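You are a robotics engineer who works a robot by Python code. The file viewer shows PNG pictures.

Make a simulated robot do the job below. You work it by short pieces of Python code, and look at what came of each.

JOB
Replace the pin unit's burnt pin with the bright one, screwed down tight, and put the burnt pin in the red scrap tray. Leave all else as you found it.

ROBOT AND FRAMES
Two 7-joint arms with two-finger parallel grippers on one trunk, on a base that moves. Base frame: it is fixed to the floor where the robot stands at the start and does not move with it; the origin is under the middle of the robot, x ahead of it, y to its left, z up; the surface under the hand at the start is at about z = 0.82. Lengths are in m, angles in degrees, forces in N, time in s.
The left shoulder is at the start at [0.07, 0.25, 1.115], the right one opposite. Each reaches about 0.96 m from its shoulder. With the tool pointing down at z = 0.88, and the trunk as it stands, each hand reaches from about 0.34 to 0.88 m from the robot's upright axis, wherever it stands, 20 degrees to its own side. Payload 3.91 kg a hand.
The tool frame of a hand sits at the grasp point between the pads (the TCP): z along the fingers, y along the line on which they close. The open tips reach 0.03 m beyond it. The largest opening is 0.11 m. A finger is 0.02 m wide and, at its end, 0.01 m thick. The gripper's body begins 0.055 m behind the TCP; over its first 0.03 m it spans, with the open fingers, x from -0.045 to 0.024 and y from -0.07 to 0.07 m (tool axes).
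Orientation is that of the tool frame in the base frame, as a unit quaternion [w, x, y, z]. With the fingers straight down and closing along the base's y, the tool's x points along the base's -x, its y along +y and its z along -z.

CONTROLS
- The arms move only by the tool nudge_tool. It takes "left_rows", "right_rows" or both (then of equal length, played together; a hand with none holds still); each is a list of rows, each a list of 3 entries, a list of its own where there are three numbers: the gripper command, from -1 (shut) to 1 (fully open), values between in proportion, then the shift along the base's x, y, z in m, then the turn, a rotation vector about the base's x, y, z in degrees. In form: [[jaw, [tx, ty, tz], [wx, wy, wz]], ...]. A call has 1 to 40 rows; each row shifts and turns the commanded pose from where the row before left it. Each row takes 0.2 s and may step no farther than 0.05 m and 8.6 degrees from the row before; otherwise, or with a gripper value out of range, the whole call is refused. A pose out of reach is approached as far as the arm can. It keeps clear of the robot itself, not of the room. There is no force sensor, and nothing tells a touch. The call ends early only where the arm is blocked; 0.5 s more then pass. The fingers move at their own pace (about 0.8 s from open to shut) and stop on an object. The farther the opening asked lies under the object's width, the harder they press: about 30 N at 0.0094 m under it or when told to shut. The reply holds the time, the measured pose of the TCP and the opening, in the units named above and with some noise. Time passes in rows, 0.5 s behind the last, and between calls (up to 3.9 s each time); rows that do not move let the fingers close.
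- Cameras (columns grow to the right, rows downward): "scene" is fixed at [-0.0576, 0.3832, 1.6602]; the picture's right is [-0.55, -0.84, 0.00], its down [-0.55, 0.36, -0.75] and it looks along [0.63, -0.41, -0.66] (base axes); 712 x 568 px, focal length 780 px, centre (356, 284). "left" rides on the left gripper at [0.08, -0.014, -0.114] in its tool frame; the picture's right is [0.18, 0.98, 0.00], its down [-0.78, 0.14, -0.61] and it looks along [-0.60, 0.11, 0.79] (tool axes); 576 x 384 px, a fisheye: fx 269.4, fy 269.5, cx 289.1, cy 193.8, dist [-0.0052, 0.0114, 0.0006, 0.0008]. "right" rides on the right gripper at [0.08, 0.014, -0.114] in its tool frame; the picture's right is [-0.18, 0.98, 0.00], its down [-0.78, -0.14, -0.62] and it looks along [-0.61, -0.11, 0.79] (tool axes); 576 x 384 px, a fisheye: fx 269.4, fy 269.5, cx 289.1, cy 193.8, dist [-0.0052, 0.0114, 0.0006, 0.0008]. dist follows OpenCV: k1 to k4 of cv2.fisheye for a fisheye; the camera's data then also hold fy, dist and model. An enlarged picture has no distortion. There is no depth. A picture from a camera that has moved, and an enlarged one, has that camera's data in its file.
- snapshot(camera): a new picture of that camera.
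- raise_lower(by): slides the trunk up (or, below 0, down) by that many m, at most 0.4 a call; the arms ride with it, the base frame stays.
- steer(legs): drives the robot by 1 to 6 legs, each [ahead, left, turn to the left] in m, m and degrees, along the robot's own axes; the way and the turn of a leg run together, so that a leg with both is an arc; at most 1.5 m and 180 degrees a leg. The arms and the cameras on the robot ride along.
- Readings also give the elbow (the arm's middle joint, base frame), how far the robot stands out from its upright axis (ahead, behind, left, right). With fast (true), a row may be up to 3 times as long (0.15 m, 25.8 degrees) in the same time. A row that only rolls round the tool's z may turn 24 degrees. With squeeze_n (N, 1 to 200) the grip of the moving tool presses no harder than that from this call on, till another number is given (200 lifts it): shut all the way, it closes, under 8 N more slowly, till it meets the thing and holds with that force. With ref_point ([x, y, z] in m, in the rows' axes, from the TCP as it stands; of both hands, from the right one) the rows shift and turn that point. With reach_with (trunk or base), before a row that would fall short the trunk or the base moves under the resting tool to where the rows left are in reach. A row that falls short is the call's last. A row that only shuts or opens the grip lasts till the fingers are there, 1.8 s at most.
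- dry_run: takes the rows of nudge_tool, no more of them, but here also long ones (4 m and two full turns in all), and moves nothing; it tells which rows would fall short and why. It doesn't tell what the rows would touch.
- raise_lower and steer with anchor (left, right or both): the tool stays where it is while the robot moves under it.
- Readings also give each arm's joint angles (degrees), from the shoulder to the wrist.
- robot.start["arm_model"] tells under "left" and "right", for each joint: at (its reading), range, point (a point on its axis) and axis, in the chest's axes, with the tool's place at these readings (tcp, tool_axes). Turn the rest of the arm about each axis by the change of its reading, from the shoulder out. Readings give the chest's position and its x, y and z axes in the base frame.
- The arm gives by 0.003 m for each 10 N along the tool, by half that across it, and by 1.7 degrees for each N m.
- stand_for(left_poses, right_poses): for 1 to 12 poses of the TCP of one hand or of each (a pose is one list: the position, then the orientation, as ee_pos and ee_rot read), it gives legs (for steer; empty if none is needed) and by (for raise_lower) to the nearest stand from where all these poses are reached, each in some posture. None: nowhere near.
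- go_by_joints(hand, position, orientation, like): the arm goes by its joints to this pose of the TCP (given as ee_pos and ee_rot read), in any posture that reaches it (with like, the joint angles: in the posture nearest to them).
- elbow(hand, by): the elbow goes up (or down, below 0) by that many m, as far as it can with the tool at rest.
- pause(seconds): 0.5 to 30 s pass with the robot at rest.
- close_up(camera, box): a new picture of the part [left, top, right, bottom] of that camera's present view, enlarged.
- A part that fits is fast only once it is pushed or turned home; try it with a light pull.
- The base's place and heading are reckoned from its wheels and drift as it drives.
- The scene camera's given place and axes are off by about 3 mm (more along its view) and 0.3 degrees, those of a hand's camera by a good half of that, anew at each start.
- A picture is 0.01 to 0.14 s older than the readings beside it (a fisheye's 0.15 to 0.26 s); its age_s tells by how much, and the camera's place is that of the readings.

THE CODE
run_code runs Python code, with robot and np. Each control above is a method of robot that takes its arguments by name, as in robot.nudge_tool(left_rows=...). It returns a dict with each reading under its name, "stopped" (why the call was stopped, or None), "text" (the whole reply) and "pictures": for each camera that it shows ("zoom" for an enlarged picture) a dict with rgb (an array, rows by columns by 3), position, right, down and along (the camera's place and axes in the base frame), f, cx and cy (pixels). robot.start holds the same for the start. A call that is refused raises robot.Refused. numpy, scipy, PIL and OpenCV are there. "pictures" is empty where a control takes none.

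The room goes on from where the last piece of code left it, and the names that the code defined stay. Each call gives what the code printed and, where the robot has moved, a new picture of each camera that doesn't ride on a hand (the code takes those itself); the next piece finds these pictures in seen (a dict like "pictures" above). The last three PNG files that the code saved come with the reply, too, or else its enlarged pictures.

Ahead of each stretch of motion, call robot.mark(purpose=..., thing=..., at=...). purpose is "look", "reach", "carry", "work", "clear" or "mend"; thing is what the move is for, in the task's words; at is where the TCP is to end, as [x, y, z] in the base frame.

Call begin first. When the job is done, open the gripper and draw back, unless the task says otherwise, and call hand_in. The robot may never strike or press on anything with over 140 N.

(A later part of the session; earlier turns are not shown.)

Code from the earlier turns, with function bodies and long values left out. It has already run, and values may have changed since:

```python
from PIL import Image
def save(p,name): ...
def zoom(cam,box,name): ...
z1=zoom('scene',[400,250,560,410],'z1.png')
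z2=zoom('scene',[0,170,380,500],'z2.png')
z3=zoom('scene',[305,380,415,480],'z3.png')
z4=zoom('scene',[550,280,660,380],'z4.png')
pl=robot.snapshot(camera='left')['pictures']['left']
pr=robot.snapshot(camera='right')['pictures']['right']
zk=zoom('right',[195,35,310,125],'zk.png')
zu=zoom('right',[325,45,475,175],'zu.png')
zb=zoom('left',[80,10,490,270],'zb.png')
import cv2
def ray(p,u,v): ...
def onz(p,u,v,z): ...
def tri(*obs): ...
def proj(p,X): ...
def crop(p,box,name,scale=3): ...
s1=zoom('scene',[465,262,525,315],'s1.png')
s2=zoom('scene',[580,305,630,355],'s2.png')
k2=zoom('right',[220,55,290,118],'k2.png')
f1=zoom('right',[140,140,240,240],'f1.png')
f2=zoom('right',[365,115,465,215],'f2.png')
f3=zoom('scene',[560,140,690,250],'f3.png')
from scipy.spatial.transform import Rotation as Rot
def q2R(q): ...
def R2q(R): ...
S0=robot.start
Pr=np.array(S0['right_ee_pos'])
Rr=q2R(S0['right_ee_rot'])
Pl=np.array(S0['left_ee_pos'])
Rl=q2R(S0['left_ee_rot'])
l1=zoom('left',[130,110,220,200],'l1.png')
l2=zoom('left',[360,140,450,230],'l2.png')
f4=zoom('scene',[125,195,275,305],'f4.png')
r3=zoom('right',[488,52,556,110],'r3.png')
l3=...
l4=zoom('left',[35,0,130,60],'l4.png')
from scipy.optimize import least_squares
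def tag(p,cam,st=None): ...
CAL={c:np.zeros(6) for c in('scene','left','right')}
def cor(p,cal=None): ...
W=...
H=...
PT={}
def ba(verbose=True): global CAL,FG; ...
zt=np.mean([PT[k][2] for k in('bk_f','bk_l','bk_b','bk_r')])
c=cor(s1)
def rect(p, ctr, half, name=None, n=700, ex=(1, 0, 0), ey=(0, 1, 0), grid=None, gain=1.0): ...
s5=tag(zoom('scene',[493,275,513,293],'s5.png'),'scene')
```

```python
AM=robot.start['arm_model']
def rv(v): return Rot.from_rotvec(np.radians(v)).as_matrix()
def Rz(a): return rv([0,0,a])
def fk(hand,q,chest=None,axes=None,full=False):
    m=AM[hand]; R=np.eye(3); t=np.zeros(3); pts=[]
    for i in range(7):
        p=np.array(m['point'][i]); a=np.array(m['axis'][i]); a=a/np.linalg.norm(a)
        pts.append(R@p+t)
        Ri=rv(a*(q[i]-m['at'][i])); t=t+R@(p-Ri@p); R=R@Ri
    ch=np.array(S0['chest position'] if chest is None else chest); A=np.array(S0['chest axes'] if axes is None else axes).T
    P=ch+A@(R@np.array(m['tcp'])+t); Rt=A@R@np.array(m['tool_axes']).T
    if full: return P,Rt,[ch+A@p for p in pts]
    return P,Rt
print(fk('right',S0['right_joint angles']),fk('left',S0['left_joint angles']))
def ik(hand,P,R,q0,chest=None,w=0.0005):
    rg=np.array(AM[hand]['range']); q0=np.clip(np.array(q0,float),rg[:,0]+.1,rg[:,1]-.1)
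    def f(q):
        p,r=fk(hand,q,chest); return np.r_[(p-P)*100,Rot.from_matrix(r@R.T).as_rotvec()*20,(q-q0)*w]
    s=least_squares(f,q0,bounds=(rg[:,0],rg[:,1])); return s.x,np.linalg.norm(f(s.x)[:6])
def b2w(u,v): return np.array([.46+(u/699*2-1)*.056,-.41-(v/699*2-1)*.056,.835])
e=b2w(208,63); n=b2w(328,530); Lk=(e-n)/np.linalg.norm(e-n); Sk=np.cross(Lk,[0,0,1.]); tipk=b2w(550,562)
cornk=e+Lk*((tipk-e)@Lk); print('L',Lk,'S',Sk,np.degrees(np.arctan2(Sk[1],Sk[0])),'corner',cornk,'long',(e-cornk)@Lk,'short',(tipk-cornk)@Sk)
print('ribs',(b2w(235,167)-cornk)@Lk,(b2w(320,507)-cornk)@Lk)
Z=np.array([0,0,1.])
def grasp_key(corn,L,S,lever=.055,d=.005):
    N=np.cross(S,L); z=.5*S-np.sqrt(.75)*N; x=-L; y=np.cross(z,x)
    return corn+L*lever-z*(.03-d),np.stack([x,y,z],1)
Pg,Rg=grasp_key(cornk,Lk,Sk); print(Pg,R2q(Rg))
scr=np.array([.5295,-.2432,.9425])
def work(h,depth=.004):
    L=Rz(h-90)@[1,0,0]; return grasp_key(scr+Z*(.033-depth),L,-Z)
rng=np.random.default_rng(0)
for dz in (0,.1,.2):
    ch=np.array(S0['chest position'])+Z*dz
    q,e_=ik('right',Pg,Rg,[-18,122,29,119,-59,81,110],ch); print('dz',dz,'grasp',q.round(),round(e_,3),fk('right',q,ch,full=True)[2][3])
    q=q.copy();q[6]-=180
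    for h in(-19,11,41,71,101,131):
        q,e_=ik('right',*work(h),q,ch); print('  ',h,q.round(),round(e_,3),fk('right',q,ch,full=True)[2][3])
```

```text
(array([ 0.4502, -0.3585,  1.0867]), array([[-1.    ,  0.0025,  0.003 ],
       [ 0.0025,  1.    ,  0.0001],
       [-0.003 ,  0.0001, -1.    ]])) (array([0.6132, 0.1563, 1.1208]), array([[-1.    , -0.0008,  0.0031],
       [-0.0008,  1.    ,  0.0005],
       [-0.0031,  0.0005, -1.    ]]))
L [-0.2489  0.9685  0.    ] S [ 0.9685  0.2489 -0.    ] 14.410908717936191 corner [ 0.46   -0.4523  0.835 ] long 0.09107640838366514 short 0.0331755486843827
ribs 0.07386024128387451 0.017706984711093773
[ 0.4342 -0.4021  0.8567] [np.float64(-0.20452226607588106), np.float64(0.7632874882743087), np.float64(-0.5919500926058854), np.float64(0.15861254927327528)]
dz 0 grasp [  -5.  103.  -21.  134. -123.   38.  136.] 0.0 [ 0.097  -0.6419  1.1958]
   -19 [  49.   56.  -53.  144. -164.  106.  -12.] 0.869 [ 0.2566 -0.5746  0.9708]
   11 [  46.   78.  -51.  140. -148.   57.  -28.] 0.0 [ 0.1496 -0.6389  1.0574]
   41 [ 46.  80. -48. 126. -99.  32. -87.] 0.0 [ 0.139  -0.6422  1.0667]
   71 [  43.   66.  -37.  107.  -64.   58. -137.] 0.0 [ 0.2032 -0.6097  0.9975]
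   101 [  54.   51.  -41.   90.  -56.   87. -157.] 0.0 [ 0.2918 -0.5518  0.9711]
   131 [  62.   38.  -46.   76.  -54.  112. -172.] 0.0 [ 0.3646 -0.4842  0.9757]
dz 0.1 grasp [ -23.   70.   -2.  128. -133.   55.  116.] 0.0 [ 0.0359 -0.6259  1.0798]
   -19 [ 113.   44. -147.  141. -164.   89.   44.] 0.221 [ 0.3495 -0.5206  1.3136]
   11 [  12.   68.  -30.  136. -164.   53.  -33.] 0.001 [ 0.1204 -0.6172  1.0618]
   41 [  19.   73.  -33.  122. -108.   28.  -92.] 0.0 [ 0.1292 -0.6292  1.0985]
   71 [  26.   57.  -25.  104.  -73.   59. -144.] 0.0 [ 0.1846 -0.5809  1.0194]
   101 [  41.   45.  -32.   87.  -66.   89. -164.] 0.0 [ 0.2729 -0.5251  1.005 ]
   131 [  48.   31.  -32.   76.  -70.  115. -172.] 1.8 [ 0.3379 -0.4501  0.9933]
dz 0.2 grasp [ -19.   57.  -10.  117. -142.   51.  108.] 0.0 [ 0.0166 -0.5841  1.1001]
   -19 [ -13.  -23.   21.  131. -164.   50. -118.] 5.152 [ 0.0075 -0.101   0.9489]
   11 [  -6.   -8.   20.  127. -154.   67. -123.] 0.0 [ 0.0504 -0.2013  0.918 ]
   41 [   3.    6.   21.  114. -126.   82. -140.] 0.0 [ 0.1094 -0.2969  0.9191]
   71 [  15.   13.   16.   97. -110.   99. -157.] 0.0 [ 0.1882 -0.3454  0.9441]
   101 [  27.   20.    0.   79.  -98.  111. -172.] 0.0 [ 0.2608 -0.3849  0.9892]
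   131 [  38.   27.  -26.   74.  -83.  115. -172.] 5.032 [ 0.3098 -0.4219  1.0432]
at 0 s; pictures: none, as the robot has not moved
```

```python
def seg(P0,R0,P1,R1,jaw,n=None,via=None,ms=.04,ma=8.3):
    """rows from pose0 to pose1; rotation by shortest way or by the given total rotvec (deg)"""
    w=np.degrees(Rot.from_matrix(R1@R0.T).as_rotvec()) if via is None else np.array(via,float)
    d=np.array(P1)-P0
    if n is None: n=max(1,int(np.ceil(max(np.linalg.norm(d)/ms,np.linalg.norm(w)/ma))))
    return [[float(jaw),(d/n).tolist(),(w/n).tolist()] for _ in range(n)]
def longway(R0,R1):
    w=np.degrees(Rot.from_matrix(R1@R0.T).as_rotvec()); a=np.linalg.norm(w); return w/a*(a-360)
Ppre=Pg-Rg[:,2]*.08
q0=np.array(S0['right_joint angles'])
qa,_=ik('right',Ppre,Rg,[-18,122,29,119,-100,50,130]); print(qa.round())
qb=qa.copy(); qb[4]+=180; qb[5]*=-1; qb[6]-=180; print(qb.round(),ik('right',Ppre,Rg,qb))
for t in np.linspace(0,1,11):
    P,R=fk('right',q0+(qb-q0)*t); print(round(t,1),P,R[:,2],R[:,0])
w=longway(Rr,Rg); print(w,np.linalg.norm(w))
rows=seg(Pr,Rr,Ppre,Rg,1,n=4,via=w)+seg(Ppre,Rg,Pg,Rg,1,n=1)
r=robot.dry_run(right_rows=rows); print(r['text'])
```

```text
[ -41.   70.   45.  141. -109.   75.  112.]
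[-41.  70.  45. 141.  71. -75. -68.] (array([-41.2739,  69.6923,  44.9536, 140.604 ,  70.8125, -74.7738, -68.475 ]), np.float64(2.9474234852780282e-08))
0.0 [ 0.4502 -0.3585  1.0867] [ 0.003   0.0001 -1.    ] [-1.      0.0025 -0.003 ]
0.1 [ 0.45   -0.2916  1.0807] [ 0.043   0.4112 -0.9105] [-0.9836  0.1773  0.0336]
0.2 [ 0.4568 -0.2425  1.103 ] [ 0.1287  0.7249 -0.6767] [-0.912   0.3545  0.2064]
0.3 [ 0.4737 -0.2224  1.1381] [ 0.2766  0.8828 -0.3798] [-0.7586  0.4432  0.4777]
0.4 [ 0.4986 -0.2335  1.1677] [ 0.4751  0.8722 -0.1167] [-0.5223  0.3863  0.7603]
0.5 [ 0.5246 -0.2696  1.1764] [0.6868 0.7262 0.0314] [-0.2353  0.1812  0.9549]
0.6 [ 0.5418 -0.3182  1.1565] [0.8601 0.5097 0.023 ] [ 0.046  -0.1225  0.9914]
0.7 [ 0.5411 -0.3654  1.1096] [ 0.9457  0.2967 -0.1332] [ 0.2607 -0.447   0.8558]
0.8 [ 0.5163 -0.3994  1.0458] [ 0.9112  0.1477 -0.3847] [ 0.3662 -0.7182  0.5917]
0.9 [ 0.4663 -0.4146  0.9797] [ 0.7504  0.0925 -0.6546] [ 0.3535 -0.8928  0.2791]
1.0 [ 0.3954 -0.412   0.926 ] [ 0.4841  0.1245 -0.8661] [ 0.249  -0.9685 -0.0001]
[  49.7089   64.0969 -239.213 ] 252.59103029688202
every row is in reach
at 0 s; pictures: scene
```

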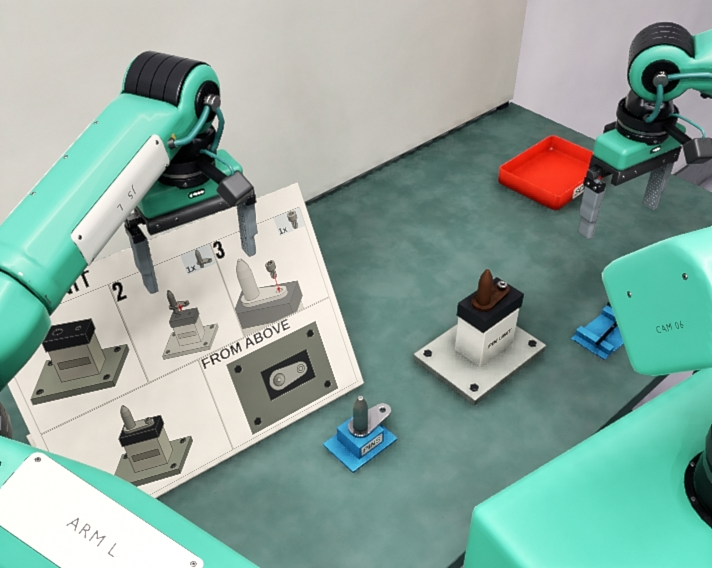

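```python
CMD={'right':[Pr.copy(),Rr.copy(),1.0],'left':[Pl.copy(),Rl.copy(),1.0]}
ST=dict(S0)
def jw(w): return float(np.clip(w/.055-1,-1,1))
def ease(n,r=.2):
    t=(np.arange(n)+.5)/n; v=np.minimum(1,np.minimum(t,1-t)/r*.7+.3) if r>0 else np.ones(n)
    return np.cumsum(v)/v.sum()
def torows(hand,path,start=None):
    P,R,_=start or CMD[hand]; rows=[]
    for p,r,j in path:
        rows.append([float(j),(np.array(p)-P).tolist(),np.degrees(Rot.from_matrix(r@R.T).as_rotvec()).tolist()]); P,R=np.array(p),r
    return rows
def meas(hand): return np.array(ST[hand+'_ee_pos']),q2R(ST[hand+'_ee_rot'])
def report(hand):
    P,R=meas(hand); c=CMD[hand]
    print(hand,'t',ST['time_s'],'pos',P,'err mm',((P-c[0])*1000).round(2),'deg',np.degrees(Rot.from_matrix(R@c[1].T).as_rotvec()).round(2),'w',ST[hand+'_grip_width'],'q',ST[hand+'_joint angles'])
def play(right=None,left=None,quiet=False,**kw):
    global ST
    paths={h:list(p) for h,p in(('right',right),('left',left)) if p}
    n=max(len(p) for p in paths.values())
    for p in paths.values(): p+= [p[-1]]*(n-len(p))
    for i in range(0,n,40):
        a={h+'_rows':torows(h,p[i:i+40]) for h,p in paths.items()}
        r=robot.nudge_tool(**a,**kw); ST=r
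        for h,p in paths.items(): e=p[min(i+40,n)-1]; CMD[h]=[np.array(e[0]),e[1],e[2]]
        if r['stopped']: print('STOPPED',r['stopped']); print(r['text']); break
    if not quiet:
        for h in paths: report(h)
    return r
def dry(hand,path,step=1):
    p=list(path[step-1::step]); 
    if (len(path)%step): p.append(path[-1])
    print(robot.dry_run(**{hand+'_rows':torows(hand,p)})['text'])
def line(hand,P1,R1=None,jaw=None,n=None,start=None,ms=.03,ma=7.,r=.25):
    P0,R0,j0=start or CMD[hand]; R1=R0 if R1 is None else R1; jaw=j0 if jaw is None else jaw
    w=Rot.from_matrix(R1@R0.T).as_rotvec(); d=np.array(P1)-P0
    if n is None: n=max(1,int(np.ceil(max(np.linalg.norm(d)/ms,np.degrees(np.linalg.norm(w))/ma))))
    return [(P0+d*t,Rot.from_rotvec(w*t).as_matrix()@R0,jaw) for t in ease(n,r)]
def rollpath(R0,R1,sign):
    """swing the tool axis the short way while rolling about it in the given sense"""
    z0,z1=R0[:,2],R1[:,2]; ax=np.cross(z0,z1); s=np.linalg.norm(ax)
    sw=ax/s*np.arctan2(s,z0@z1) if s>1e-9 else np.zeros(3)
    M=(Rot.from_rotvec(sw).as_matrix()@R0).T@R1; a=np.degrees(np.arctan2(M[1,0],M[0,0]))
    if sign and a*sign<0: a+=360*sign
    return (lambda t:Rot.from_rotvec(sw*t).as_matrix()@R0@Rz(a*t)),a
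def shot(cam,box=None,name=None):
    p=(robot.close_up(camera=cam,box=[float(b) for b in box])['pictures']['zoom'] if box is not None else robot.snapshot(camera=cam)['pictures'][cam])
    p['cam']=cam
    if name: save(p,name)
    return p
def look(cam,X,half,name=None):
    p=shot(cam); u,v=proj(cor(p),X); Wd,Ht=(712,568) if cam=='scene' else (576,384)
    h=half*p['f']/np.linalg.norm(np.array(X)-p['position'])
    return shot(cam,[max(0,u-h),max(0,v-h),min(Wd,u+h),min(Ht,v+h)],name)
Ppre=Pg-Rg[:,2]*.035
f,a=rollpath(Rr,Rg,+1); print(a)
ts=ease(35,.12)
path=[(Pr+(Ppre-Pr)*np.array([t,t,t**1.5]),f(t),1+(jw(.02)-1)*min(1,t*1.3)) for t in ts]
print(max(np.linalg.norm(r[2]) for r in torows('right',path)))
dry('right',path)
robot.mark(purpose='reach',thing='hex key',at=Pg.tolist())
play(right=path)
a1=shot('right',None,'a1.png')
a2=look('right',cornk+Lk*.04+Sk*.01,.06,'a2.png')
```

```text
255.5890912820638
8.025183559983374
every row is in reach
right t 7.5 pos [ 0.4175 -0.4059  0.8859] err mm [ 0.25  0.6  -1.06] deg [-0.07  0.18 -0.12] w 0.02 q [4.5, 110.0, -29.3, 137.8, -119.0, 34.7, 136.2]
at 8 s; pictures: scene, a1.png, a2.png
```

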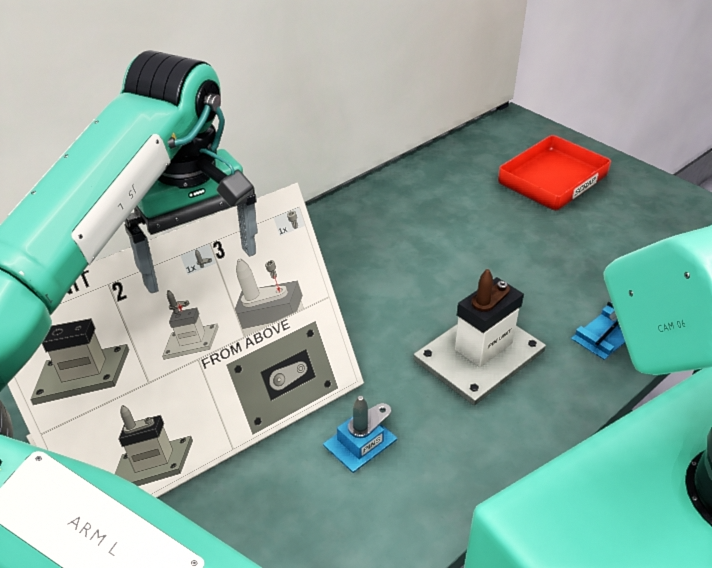

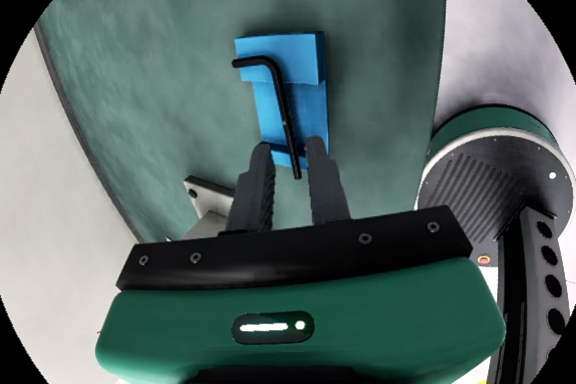

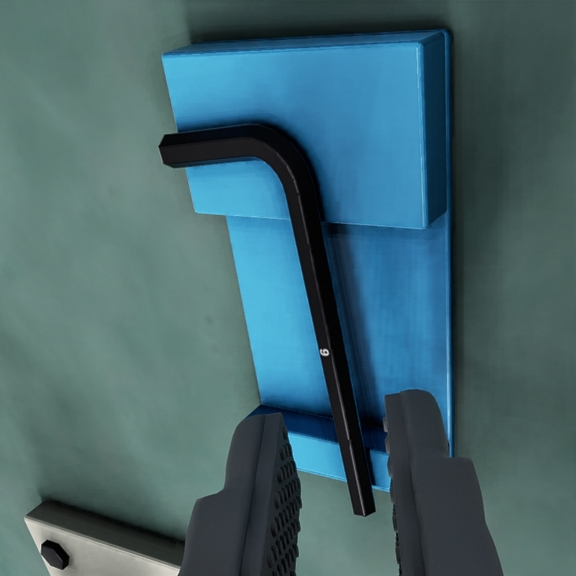

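```python
from scipy.ndimage import map_coordinates, gaussian_filter
W['six'].append((a2,324,352)); W['rib5'].append((a2,195,213))
W['rib6']=[(a2,163,55),(zk,192,487)]; W['rib7']=[(a2,421,42),(zk,96,302)]; W['rib8']=[(a2,426,228),(zk,190,263)]
W['pl_r'].append((a2,25,516))
for k in('pl_f','pl_r','pl_b'): W[k]=[o for o in W[k] if o[0] is not l4]
W.pop('pl_b'); PT.pop('pl_b',None)
ba()
for k in('six','rib5','rib6','rib7','rib8','rib1','rib2','btip'): print(k,PT[k])
RH=.006/np.sqrt(3)
def key_edges(O,Rk,ll=.091,ls=.033):
    L,S,N=Rk.T; E=[]
    for ax,u,a,b in((L,S,.014,ll),(S,L,.013,ls)):
        E.append([(O+ax*a+RH*(np.cos(t)*u+np.sin(t)*N),O+ax*b+RH*(np.cos(t)*u+np.sin(t)*N)) for t in np.radians(np.arange(6)*60)])
    return E
def draw(p,segs,name,col=(255,255,0),gain=1.6,scale=1,box=None):
    c=cor(p); im=(255*(np.asarray(p['rgb'])/255.)**(1/gain)).astype('uint8'); off=np.zeros(2)
    if box: im=im[box[1]:box[3],box[0]:box[2]]; off=np.array(box[:2])
    im=cv2.resize(im,None,fx=scale,fy=scale,interpolation=cv2.INTER_CUBIC)
    for s in segs:
        uv=(proj(c,np.array(s))-off+.5)*scale-.5
        cv2.polylines(im,[np.round(uv*16).astype('int32')],False,col,1,cv2.LINE_AA,4)
    Image.fromarray(im).save(name)
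def key_segs(O,Rk,ll=.091,ls=.033):
    E=key_edges(O,Rk,ll,ls); s=[]
    for arm in E:
        s+=[list(e) for e in arm]; s.append([e[1] for e in arm]+[arm[0][1]])
    return s
def key_sil(c,O,Rk,ll,ls):
    out=[]
    for k,arm in enumerate(key_edges(O,Rk,ll,ls)):
        A=proj(c,np.array([e[0] for e in arm]));B=proj(c,np.array([e[1] for e in arm]))
        d=(B-A).mean(0); d/=np.linalg.norm(d); n=np.array([-d[1],d[0]]); s=((A+B)/2)@n
        for i,sg in((s.argmax(),1),(s.argmin(),-1)):
            for t in np.linspace(.03,.95,26 if k==0 else 12): out.append((k,i,t,n*sg))
    return out
def key_fit(pics,O,Rk,ll=.091,ls=.033,free=range(6),srch=(12,6,4),mask=None,extra=None,prior=(.003,3)):
    x=np.zeros(6); free=list(free)
    def pose(x): return O+x[:3],Rot.from_rotvec(x[3:]).as_matrix()@Rk
    for sr in srch:
        obs=[]
        for p in pics:
            c=cor(p); g=gaussian_filter(np.asarray(p['rgb']).astype(float).max(2),.7); E=key_edges(*pose(x),ll,ls)
            for k,i,t,n in key_sil(c,*pose(x),ll,ls):
                X=E[k][i][0]*(1-t)+E[k][i][1]*t; uv=proj(c,X)
                if not(sr+4<uv[0]<g.shape[1]-sr-4 and sr+4<uv[1]<g.shape[0]-sr-4): continue
                if mask and not mask(p,k,t,uv): continue
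                s=np.arange(-sr-3,sr+3.01,.25); v=map_coordinates(g,[uv[1]+s*n[1],uv[0]+s*n[0]],order=1)
                gr=(v[8:]-v[:-8])/(v[:-8]+25); j=np.argmax((v[8:]-v[:-8])*(v[:-8]<70))
                if v[min(j+14,len(v)-1)]-v[max(j-6,0)]>30: obs.append((c,k,i,t,n,uv+n*s[j+4],np.linalg.norm(X-c['position'])/c['f']))
        def res(y):
            xx=x.copy(); xx[free]=y; E=key_edges(*pose(xx),ll,ls)
            r=[(proj(c,E[k][i][0]*(1-t)+E[k][i][1]*t)-uv)@n*sc/1e-4 for c,k,i,t,n,uv,sc in obs]
            return np.r_[r,xx[:3]/prior[0],np.degrees(xx[3:])/prior[1],extra(*pose(xx)) if extra else []]
        s=least_squares(res,x[free],loss='cauchy',f_scale=1.5,x_scale=1e-3); x[free]=s.x
    print('n',len(obs),'median mm',np.median(np.abs(s.fun[:len(obs)]))*.1,'dx mm',x[:3]*1000,'deg',np.degrees(x[3:]))
    return pose(x)
Rk0=np.stack([Lk,Sk,np.cross(Lk,Sk)],1)
Ok,Rk=key_fit([k2,a2],cornk,Rk0,free=(0,1,2,5))
print(Ok,Rk)
draw(a2,key_segs(Ok,Rk),'a.png',scale=2); draw(k2,key_segs(Ok,Rk),'b.png')
```

```text
scene [2.7678 0.3817 2.3594] [ 0.4739 -0.253  -0.1173]
left [-1.4081 -0.328   1.3096] [-0.0325 -0.0689 -0.2401]
right [-0.9428 -1.4109 -0.7477] [-0.2652  0.0492 -0.0475]
finger [-0.4645  0.7176 -0.8081] cost 185.49133056520276
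  big pl_r right [-18.2015  11.965 ]
  big pl_r right [82.6216  0.6041]
  big bk_f left [-0.3478  0.5283]
  big bk_l left [ 0.7201 -0.5165]
  big bk_fb scene [-0.6044  0.4349]
  big bk_fb left [-0.6454 -0.5703]
  big ntip left [-0.088   1.3687]
  big hp_r right [0.4262 1.5497]
  big hb_f right [-0.2449 -0.6981]
  big bk_rb scene [ 0.5056 -0.5372]
  big pad right [-0.1053 -0.7994]
  big pad scene [-0.413  -0.8863]
six [ 0.4501 -0.4095  0.8391]
rib5 [ 0.4893 -0.4306  0.8332]
rib6 [ 0.4952 -0.4613  0.8316]
rib7 [ 0.4366 -0.4712  0.8311]
rib8 [ 0.4313 -0.4399  0.8315]
rib1 [ 0.4803 -0.3748  0.8325]
rib2 [ 0.4779 -0.3632  0.8337]
btip [ 0.5232 -0.2039  0.9899]
n 145 median mm 0.17495316065621794 dx mm [ 1.3003 -0.1073  1.0242] deg [0.    0.    0.442]
[ 0.4613 -0.4524  0.836 ] [[-0.2563  0.9666  0.    ]
 [ 0.9666  0.2563  0.    ]
 [ 0.      0.     -1.    ]]
at 8 s; pictures: a.png, b.png
```

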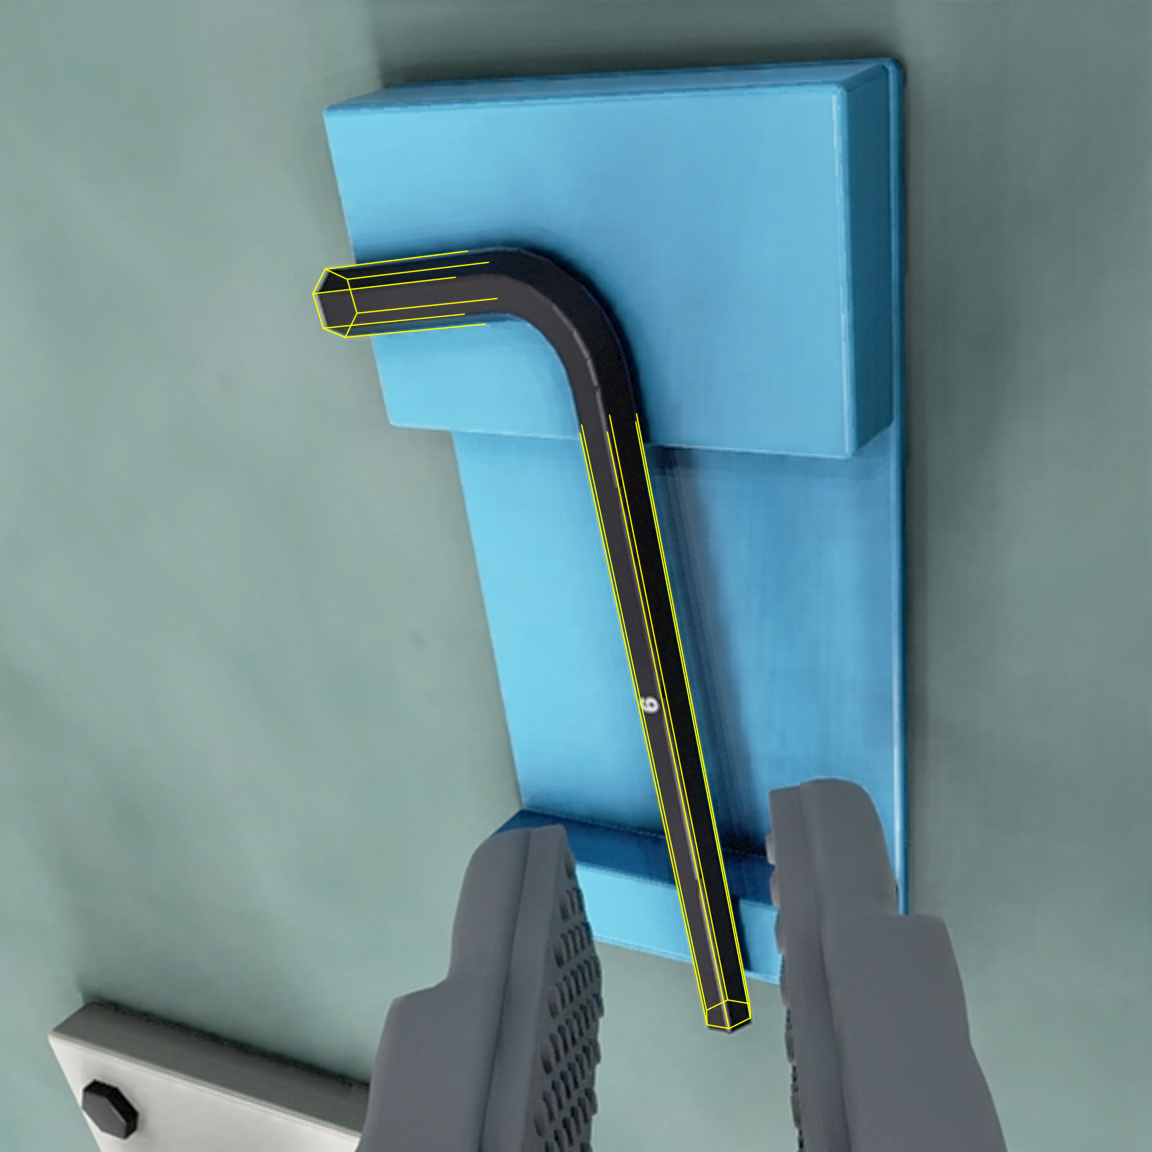

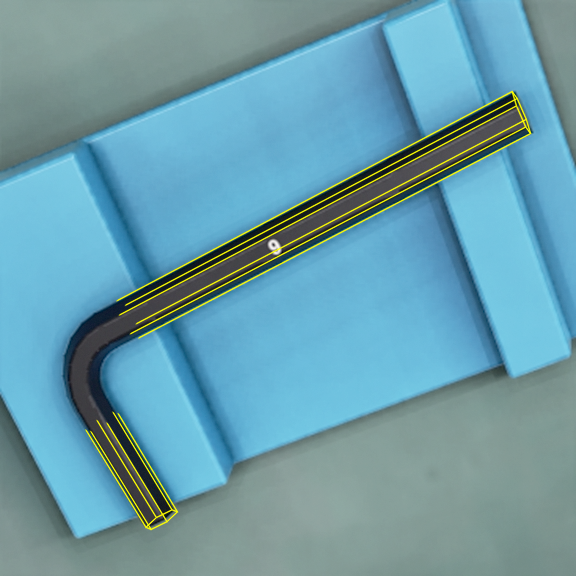

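```python
W['pl_r']=[o for o in W['pl_r'] if o[0] is not a2]; PT.pop('pl_r')
W['pl_b']=[(zu,79,475),(a2,25,516)]; W['bo_b'].append((a2,54,555))
Pa,Ra=meas('right')
H+=[(a2,281,413,Pa,Ra,1,-1,.020),(a2,385,396,Pa,Ra,1,1,.020)]
ba()
for k in('six','rib5','rib6','rib7','rib8','rib1','rib2','btip','pl_b','pl_r'): print(k,PT[k])
Ok,Rk=key_fit([k2,a2],cornk,Rk0,free=(0,1,2,5))
print(Ok,Rk)
print('key in tool',Ra.T@(Ok+Rk[:,0]*.055-Pa))
# height of the rest's plate: its corner under the big rib
c=cor(a2); 
for h in(.821,.822,.823): print(h,onz(c,449,31,h),onz(cor(zk),441,154,h),onz(cor(z4),352,448,h))
```

```text
scene [ 2.0598 -0.2857  2.5588] [ 0.4245 -0.2096 -0.1405]
left [-1.4337 -0.3519  1.3541] [-0.0073 -0.0648 -0.2233]
right [-0.5512 -1.0067 -0.6376] [-0.1451 -0.0157 -0.0584]
finger [-0.3957  0.7399 -0.6599] cost 23.786771946227724
  big btip right [-0.5882 -0.1934]
  big bo_b left [ 0.7888 -1.3068]
  big bk_f left [-0.4011  0.6458]
  big bk_l left [ 0.7326 -0.5249]
  big bk_fb scene [-0.625   0.4151]
  big bk_fb left [-0.6831 -0.5099]
  big ntip left [-0.1321  1.6668]
  big hp_r right [0.4297 1.5737]
  big hb_f right [-0.2483 -0.7091]
  big bk_rb scene [ 0.4994 -0.547 ]
  big pad right [-0.2972 -0.8963]
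  big pad scene [-0.4332 -1.0142]
  big pad right [1.4611 0.9764]
  big pad right [1.0265 1.0599]
six [ 0.4497 -0.4095  0.8391]
rib5 [ 0.489  -0.4306  0.8332]
rib6 [ 0.4949 -0.4613  0.8317]
rib7 [ 0.4362 -0.4712  0.8312]
rib8 [ 0.431  -0.4399  0.8316]
rib1 [ 0.4799 -0.3747  0.8325]
rib2 [ 0.4776 -0.3631  0.8337]
btip [ 0.5231 -0.2039  0.9897]
pl_b [ 0.5963 -0.2814  0.8316]
pl_r [ 0.4786 -0.3014  0.8319]
n 146 median mm 0.142784062866037 dx mm [ 0.9196 -0.2068  1.2643] deg [0.     0.     0.4314]
[ 0.4609 -0.4525  0.8363] [[-0.2562  0.9666  0.    ]
 [ 0.9666  0.2562  0.    ]
 [ 0.      0.     -1.    ]]
key in tool [ 0.0009 -0.0014  0.058 ]
0.821 [ 0.4355 -0.4714  0.821 ] [ 0.4183 -0.3628  0.821 ] [ 0.4183 -0.3635  0.821 ]
0.822 [ 0.4351 -0.4716  0.822 ] [ 0.4182 -0.3628  0.822 ] [ 0.4178 -0.3626  0.822 ]
0.823 [ 0.4347 -0.4718  0.823 ] [ 0.4181 -0.3627  0.823 ] [ 0.4172 -0.3617  0.823 ]
at 8 s; pictures: none, as the robot has not moved
```

```python
def mount(p,P,R):
    C=np.stack([p['right'],p['down'],p['along']],1); return R.T@(p['position']-P),R.T@C
print(mount(a2,Pa,Ra)); print(mount(pr,Pr,Rr)); print(ST['right_ee_pos'],ST['right_ee_rot'])
a3=shot('right',[250,115,340,190],'a3.png')
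def padsegs(P,R,w):
    s=[]
    for sy in(-1,1):
        s.append([P+R@np.array(v) for v in([.01,sy*w/2,0],[.01,sy*w/2,.03],[-.01,sy*w/2,.03],[-.01,sy*w/2,0])])
    return s
draw(a3,padsegs(Pa,Ra,.02),'a.png',gain=2,scale=2)
draw(f1,padsegs(Pr,Rr,.1101),'b.png',gain=1.5)
draw(f2,padsegs(Pr,Rr,.1101),'c.png',gain=1.5)
```

```text
(array([ 0.0806,  0.0137, -0.1131]), array([[-0.1783, -0.7753, -0.6059],
       [ 0.984 , -0.1395, -0.111 ],
       [ 0.0014, -0.6161,  0.7877]]))
(array([ 0.079 ,  0.0146, -0.1134]), array([[-0.1803, -0.7753, -0.6053],
       [ 0.9837, -0.1426, -0.1102],
       [-0.0009, -0.6153,  0.7884]]))
[0.4175, -0.4059, 0.8859] [-0.203, 0.763, -0.593, 0.158]
at 8 s; pictures: a.png, b.png, c.png
```

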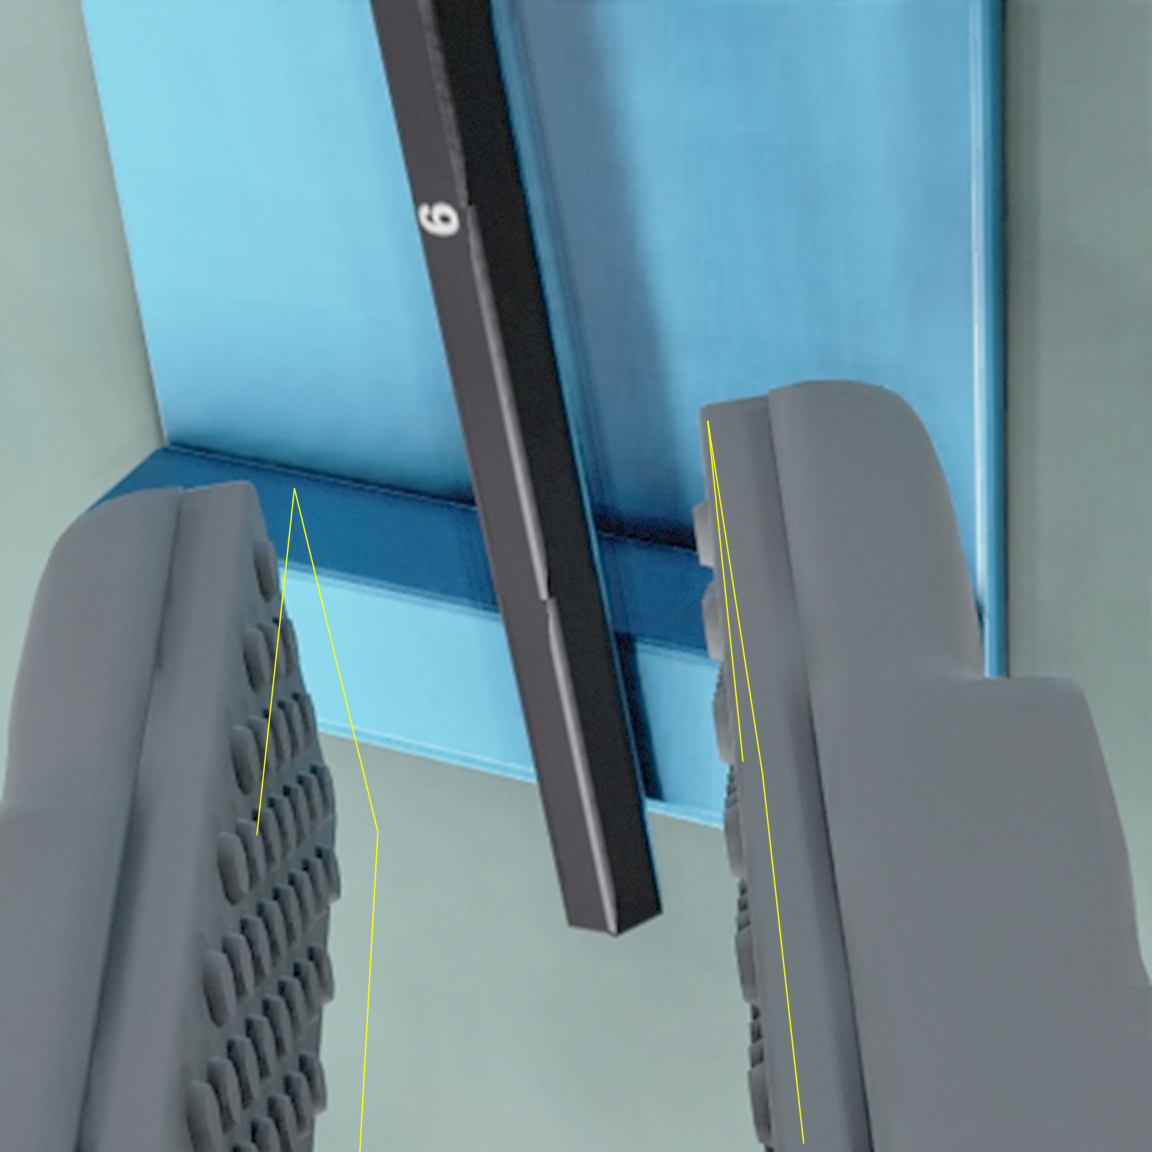

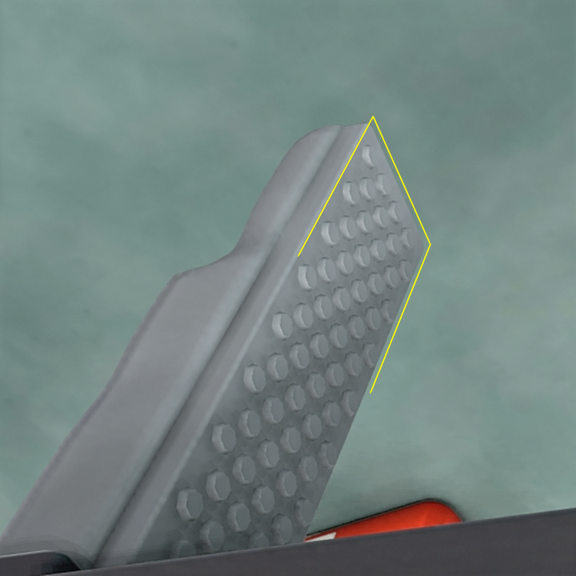

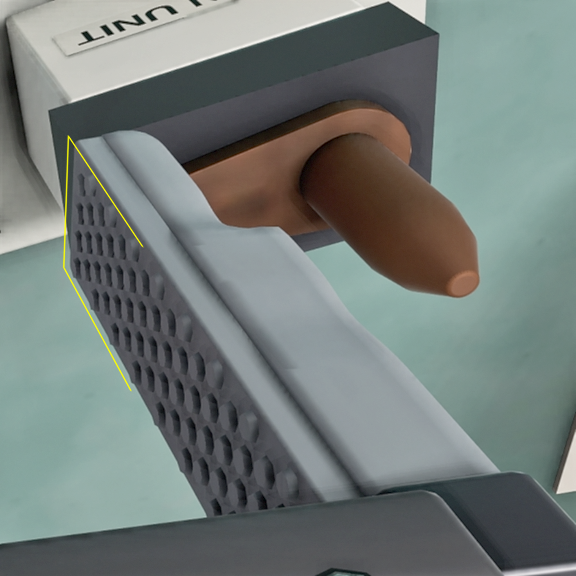

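```python
for i in range(3):
    r=robot.pause(seconds=.5); ST=r; p=shot('right')
    print(r['time_s'],r['right_ee_pos'],r['right_ee_rot'],r['right_joint angles'],r['chest position'],'cam',p['position'],p['along'],p['right'])
print(a1['position'],a1['along'],a1['right'],a2['position'],a3['position'])
```

```text
8.1 [0.4168, -0.4064, 0.8871] [-0.204, 0.763, -0.592, 0.158] [4.6, 110.0, -29.4, 137.9, -119.1, 34.7, 136.3] [0.0046, -0.0016, 1.1156] cam [ 0.371  -0.5008  0.9768] [ 0.3232  0.7074 -0.6287] [-0.8704 -0.0387 -0.4909]
8.6 [0.4168, -0.4064, 0.8871] [-0.204, 0.763, -0.592, 0.158] [4.6, 110.0, -29.4, 137.9, -119.1, 34.7, 136.3] [0.0046, -0.0016, 1.1156] cam [ 0.371  -0.5009  0.9768] [ 0.3231  0.7074 -0.6287] [-0.8704 -0.0389 -0.491 ]
9.1 [0.4168, -0.4064, 0.8871] [-0.204, 0.763, -0.592, 0.158] [4.6, 110.0, -29.4, 137.9, -119.1, 34.7, 136.3] [0.0046, -0.0016, 1.1156] cam [ 0.371  -0.5009  0.9768] [ 0.323   0.7073 -0.6288] [-0.8704 -0.0389 -0.4909]
[ 0.3714 -0.5008  0.9773] [ 0.3234  0.7074 -0.6285] [-0.8706 -0.0379 -0.4905] [ 0.3714 -0.5008  0.9773] [ 0.3714 -0.5008  0.9773]
at 9 s; pictures: scene
```

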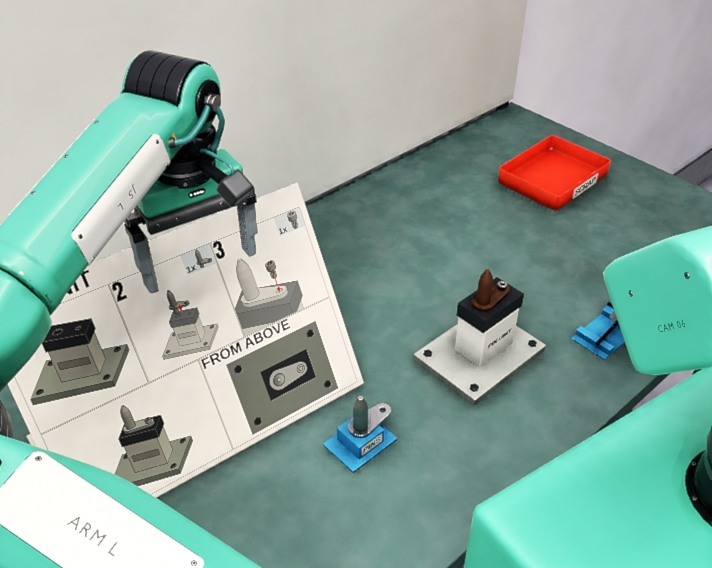

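```python
def orth(C): U,_,Vt=np.linalg.svd(C); return U@Vt
MT={'right':(np.array([.08,.014,-.114]),orth(np.array([[-0.1793,-0.7753,-0.6056],[0.9838,-0.141,-0.1106],[0.0002,-0.6157,0.788]]))),
    'left':(np.array([.08,-.014,-.114]),orth(np.array([[0.1793,-0.7753,-0.6056],[0.9838,0.141,0.1106],[-0.0002,-0.6157,0.788]])))}
def tcp(p):
    t,M=MT[p['cam']]; R=orth(np.stack([p['right'],p['down'],p['along']],1))@M.T
    return np.array(p['position'])-R@t,R
MS={'right':[mount(pr,Pr,Rr),mount(a2,Pa,Ra)],'left':[mount(pl,Pl,Rl)]}
def report(hand):
    p=shot(hand); P,R=tcp(p); c=CMD[hand]; MS[hand].append(mount(p,*meas(hand)))
    print(hand,'t',ST['time_s'],'tcp',P,'err mm',((P-c[0])*1000).round(2),'deg',np.degrees(Rot.from_matrix(R@c[1].T).as_rotvec()).round(2),'w',ST[hand+'_grip_width'],'q',ST[hand+'_joint angles'])
    return P,R
report('right')
print('start',tcp(pr)[0]-Pr,tcp(pl)[0]-Pl)
b2=look('right',cornk+Lk*.04+Sk*.01,.06,'b2.png'); b3=shot('right',[250,115,340,190],'b3.png')
# shift between the first and the settled picture
g=lambda p:cv2.cvtColor(np.asarray(p['rgb']).astype('uint8'),cv2.COLOR_RGB2GRAY)
def track(pa,pb,u,v,h=14):
    T=g(pa)[v-h:v+h+1,u-h:u+h+1]; s=12; S=g(pb)[v-h-s:v+h+s+1,u-h-s:u+h+s+1]
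    m=cv2.matchTemplate(S,T,cv2.TM_CCOEFF_NORMED); j,i=np.unravel_index(m.argmax(),m.shape)
    f=lambda a,b,c:(a-c)/(2*(a-2*b+c))
    return u+i-s+f(*m[j,i-1:i+2]),v+j-s+f(*m[j-1:j+2,i])
for k in W:
    for i,o in enumerate(W[k]):
        if o[0] is a2:
            try: W[k][i]=(b2,)+track(a2,b2,o[1],o[2],h=8); print(k,o[1:],W[k][i][1:])
            except Exception as e: print(k,e)
Pb,Rb=tcp(b2)
H=[(h[0],h[1],h[2])+(tcp(pr) if h[3] is Pr else tcp(pl))+h[5:] for h in H if h[0] is not a2]
H+=[(b3,125.5,240,Pb,Rb,1,-1,.020),(b3,350.5,203,Pb,Rb,1,1,.020)]
ba()
for k in('six','rib5','rib6','rib7','rib8','rib1','rib2','btip','pl_b','pl_r'): print(k,PT[k])
Ok,Rk=key_fit([k2,b2],cornk,Rk0,free=(0,1,2,5))
print(Ok,Rk[:,0]); print('key in tool',Rb.T@(Ok+Rk[:,0]*.055-Pb))
draw(b3,padsegs(Pb,Rb,.02)+key_segs(Ok,Rk),'a.png',gain=2,scale=2)
```

```text
right t 9.1 tcp [ 0.4179 -0.4064  0.8848] err mm [ 0.7   0.12 -2.11] deg [-0.1   0.08 -0.02] w 0.02 q [4.6, 110.0, -29.4, 137.9, -119.1, 34.7, 136.3]
start [ 0.001   0.0007 -0.0006] [ 0.0008 -0.0009 -0.0003]
bo_b (54, 555) (np.float64(58.21828240156174), np.float64(555.6669183969498))
rib5 (195, 213) (np.float64(197.91346699744463), np.float64(213.88287978619337))
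six (324, 352) (np.float64(326.0833181962371), np.float64(352.4017473459244))
rib6 (163, 55) (np.float64(165.62420177459717), np.float64(56.10697083175182))
rib7 (421, 42) (np.float64(422.64163115620613), np.float64(43.10932692885399))
rib8 (426, 228) (np.float64(427.80020712316036), np.float64(228.52987578511238))
pl_b (25, 516) (np.float64(28.70398724079132), np.float64(516.2989872992039))
scene [ 1.9434 -3.7865  5.2797] [ 0.1998 -0.208  -0.134 ]
left [-2.6327 -0.3489  2.2199] [ 0.0093  0.0068 -0.0812]
right [ 0.1756 -0.9448  0.5791] [-0.0319 -0.0514 -0.0458]
finger [-0.4072  0.8225 -0.0585] cost 14.473379459590522
  big btip right [-0.6049 -0.2383]
  big bo_b left [ 1.1568 -1.096 ]
  big bo_b right [-0.6293 -0.0099]
  big bk_f left [-0.4748  0.8321]
  big bk_l left [ 0.8389 -0.5963]
  big bk_fb scene [-0.6283  0.3814]
  big bk_fb left [-0.7551 -0.3708]
  big ntip left [-0.1887  1.5808]
  big hp_r right [0.4315 1.5966]
  big hb_f right [-0.2219 -0.6155]
  big bk_rb scene [ 0.4797 -0.576 ]
  big pad right [-0.0622 -0.6741]
  big pad scene [-0.1425 -1.0485]
six [ 0.45   -0.4091  0.8375]
rib5 [ 0.4893 -0.4302  0.8314]
rib6 [ 0.4952 -0.461   0.8298]
rib7 [ 0.4364 -0.4708  0.8293]
rib8 [ 0.4312 -0.4396  0.8296]
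rib1 [ 0.4801 -0.3743  0.831 ]
rib2 [ 0.4778 -0.3626  0.8323]
btip [ 0.5235 -0.2036  0.9888]
pl_b [ 0.5969 -0.2809  0.8298]
pl_r [ 0.4788 -0.3009  0.8307]
n 142 median mm 0.14684695650572338 dx mm [ 1.2738  0.0767 -0.8091] deg [0.     0.     0.4058]
[ 0.4613 -0.4522  0.8342] [-0.2557  0.9667  0.    ]
key in tool [ 0.0001 -0.0009  0.059 ]
at 9 s; pictures: b2.png, b3.png, a.png
```

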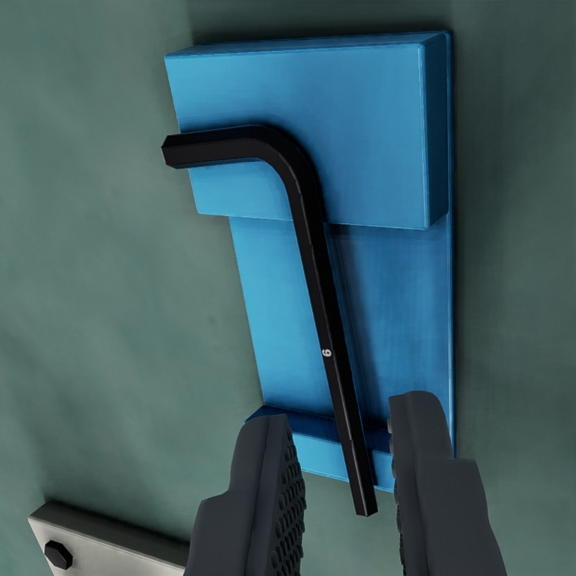

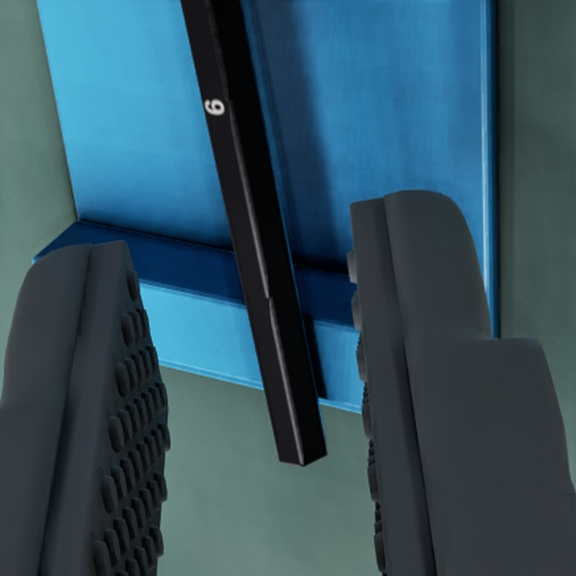

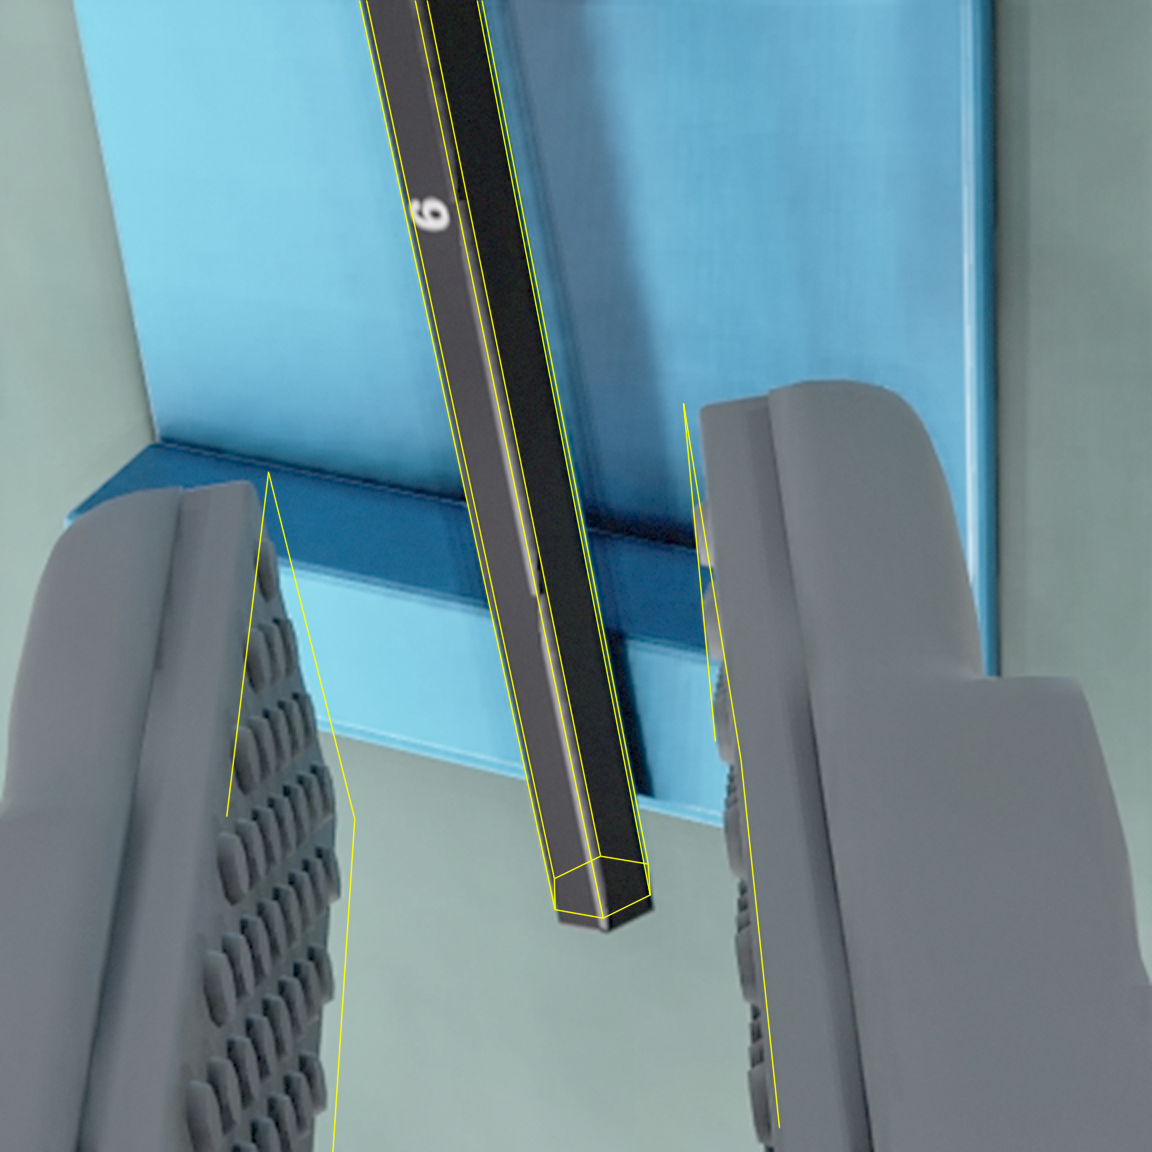

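```python
def aim(hand,Pd,Rd=None):
    """command that should bring the true TCP to (Pd,Rd), allowing for the present tracking error"""
    P,R=tcp(shot(hand)); c=CMD[hand]
    return np.array(Pd)+c[0]-P,(c[1] if Rd is None else Rd@R.T@c[1])
def hold(hand,jaw,n=1,start=None):
    c=start or CMD[hand]; return [(c[0],c[1],jaw)]*n
Ok_rest,Rk_rest=Ok.copy(),Rk.copy()
Pg,Rg=grasp_key(Ok,Rk[:,0],Rk[:,1],lever=.056,d=.005)
Pc,Rc=aim('right',Pg,Rg); print(Pg,Pc)
robot.mark(purpose='reach',thing='hex key',at=Pg.tolist())
path=line('right',Pc,Rc,jw(.0125),n=5)
path+=hold('right',jw(.0125),1,path[-1])+hold('right',-1,2,path[-1])
play(right=path)
c1=shot('right',None,'c1.png')
c2=look('right',Ok+Rk[:,0]*.03+Rk[:,1]*.01,.05,'c2.png')
```

```text
[ 0.4349 -0.4013  0.8558] [ 0.4342 -0.4014  0.858 ]
right t 11.7 tcp [ 0.4358 -0.4002  0.8563] err mm [ 1.58  1.17 -1.64] deg [-0.2   0.06  0.01] w 0.0055 q [-1.2, 102.3, -23.6, 135.0, -122.3, 39.5, 134.8]
at 12 s; pictures: scene, c1.png, c2.png
```

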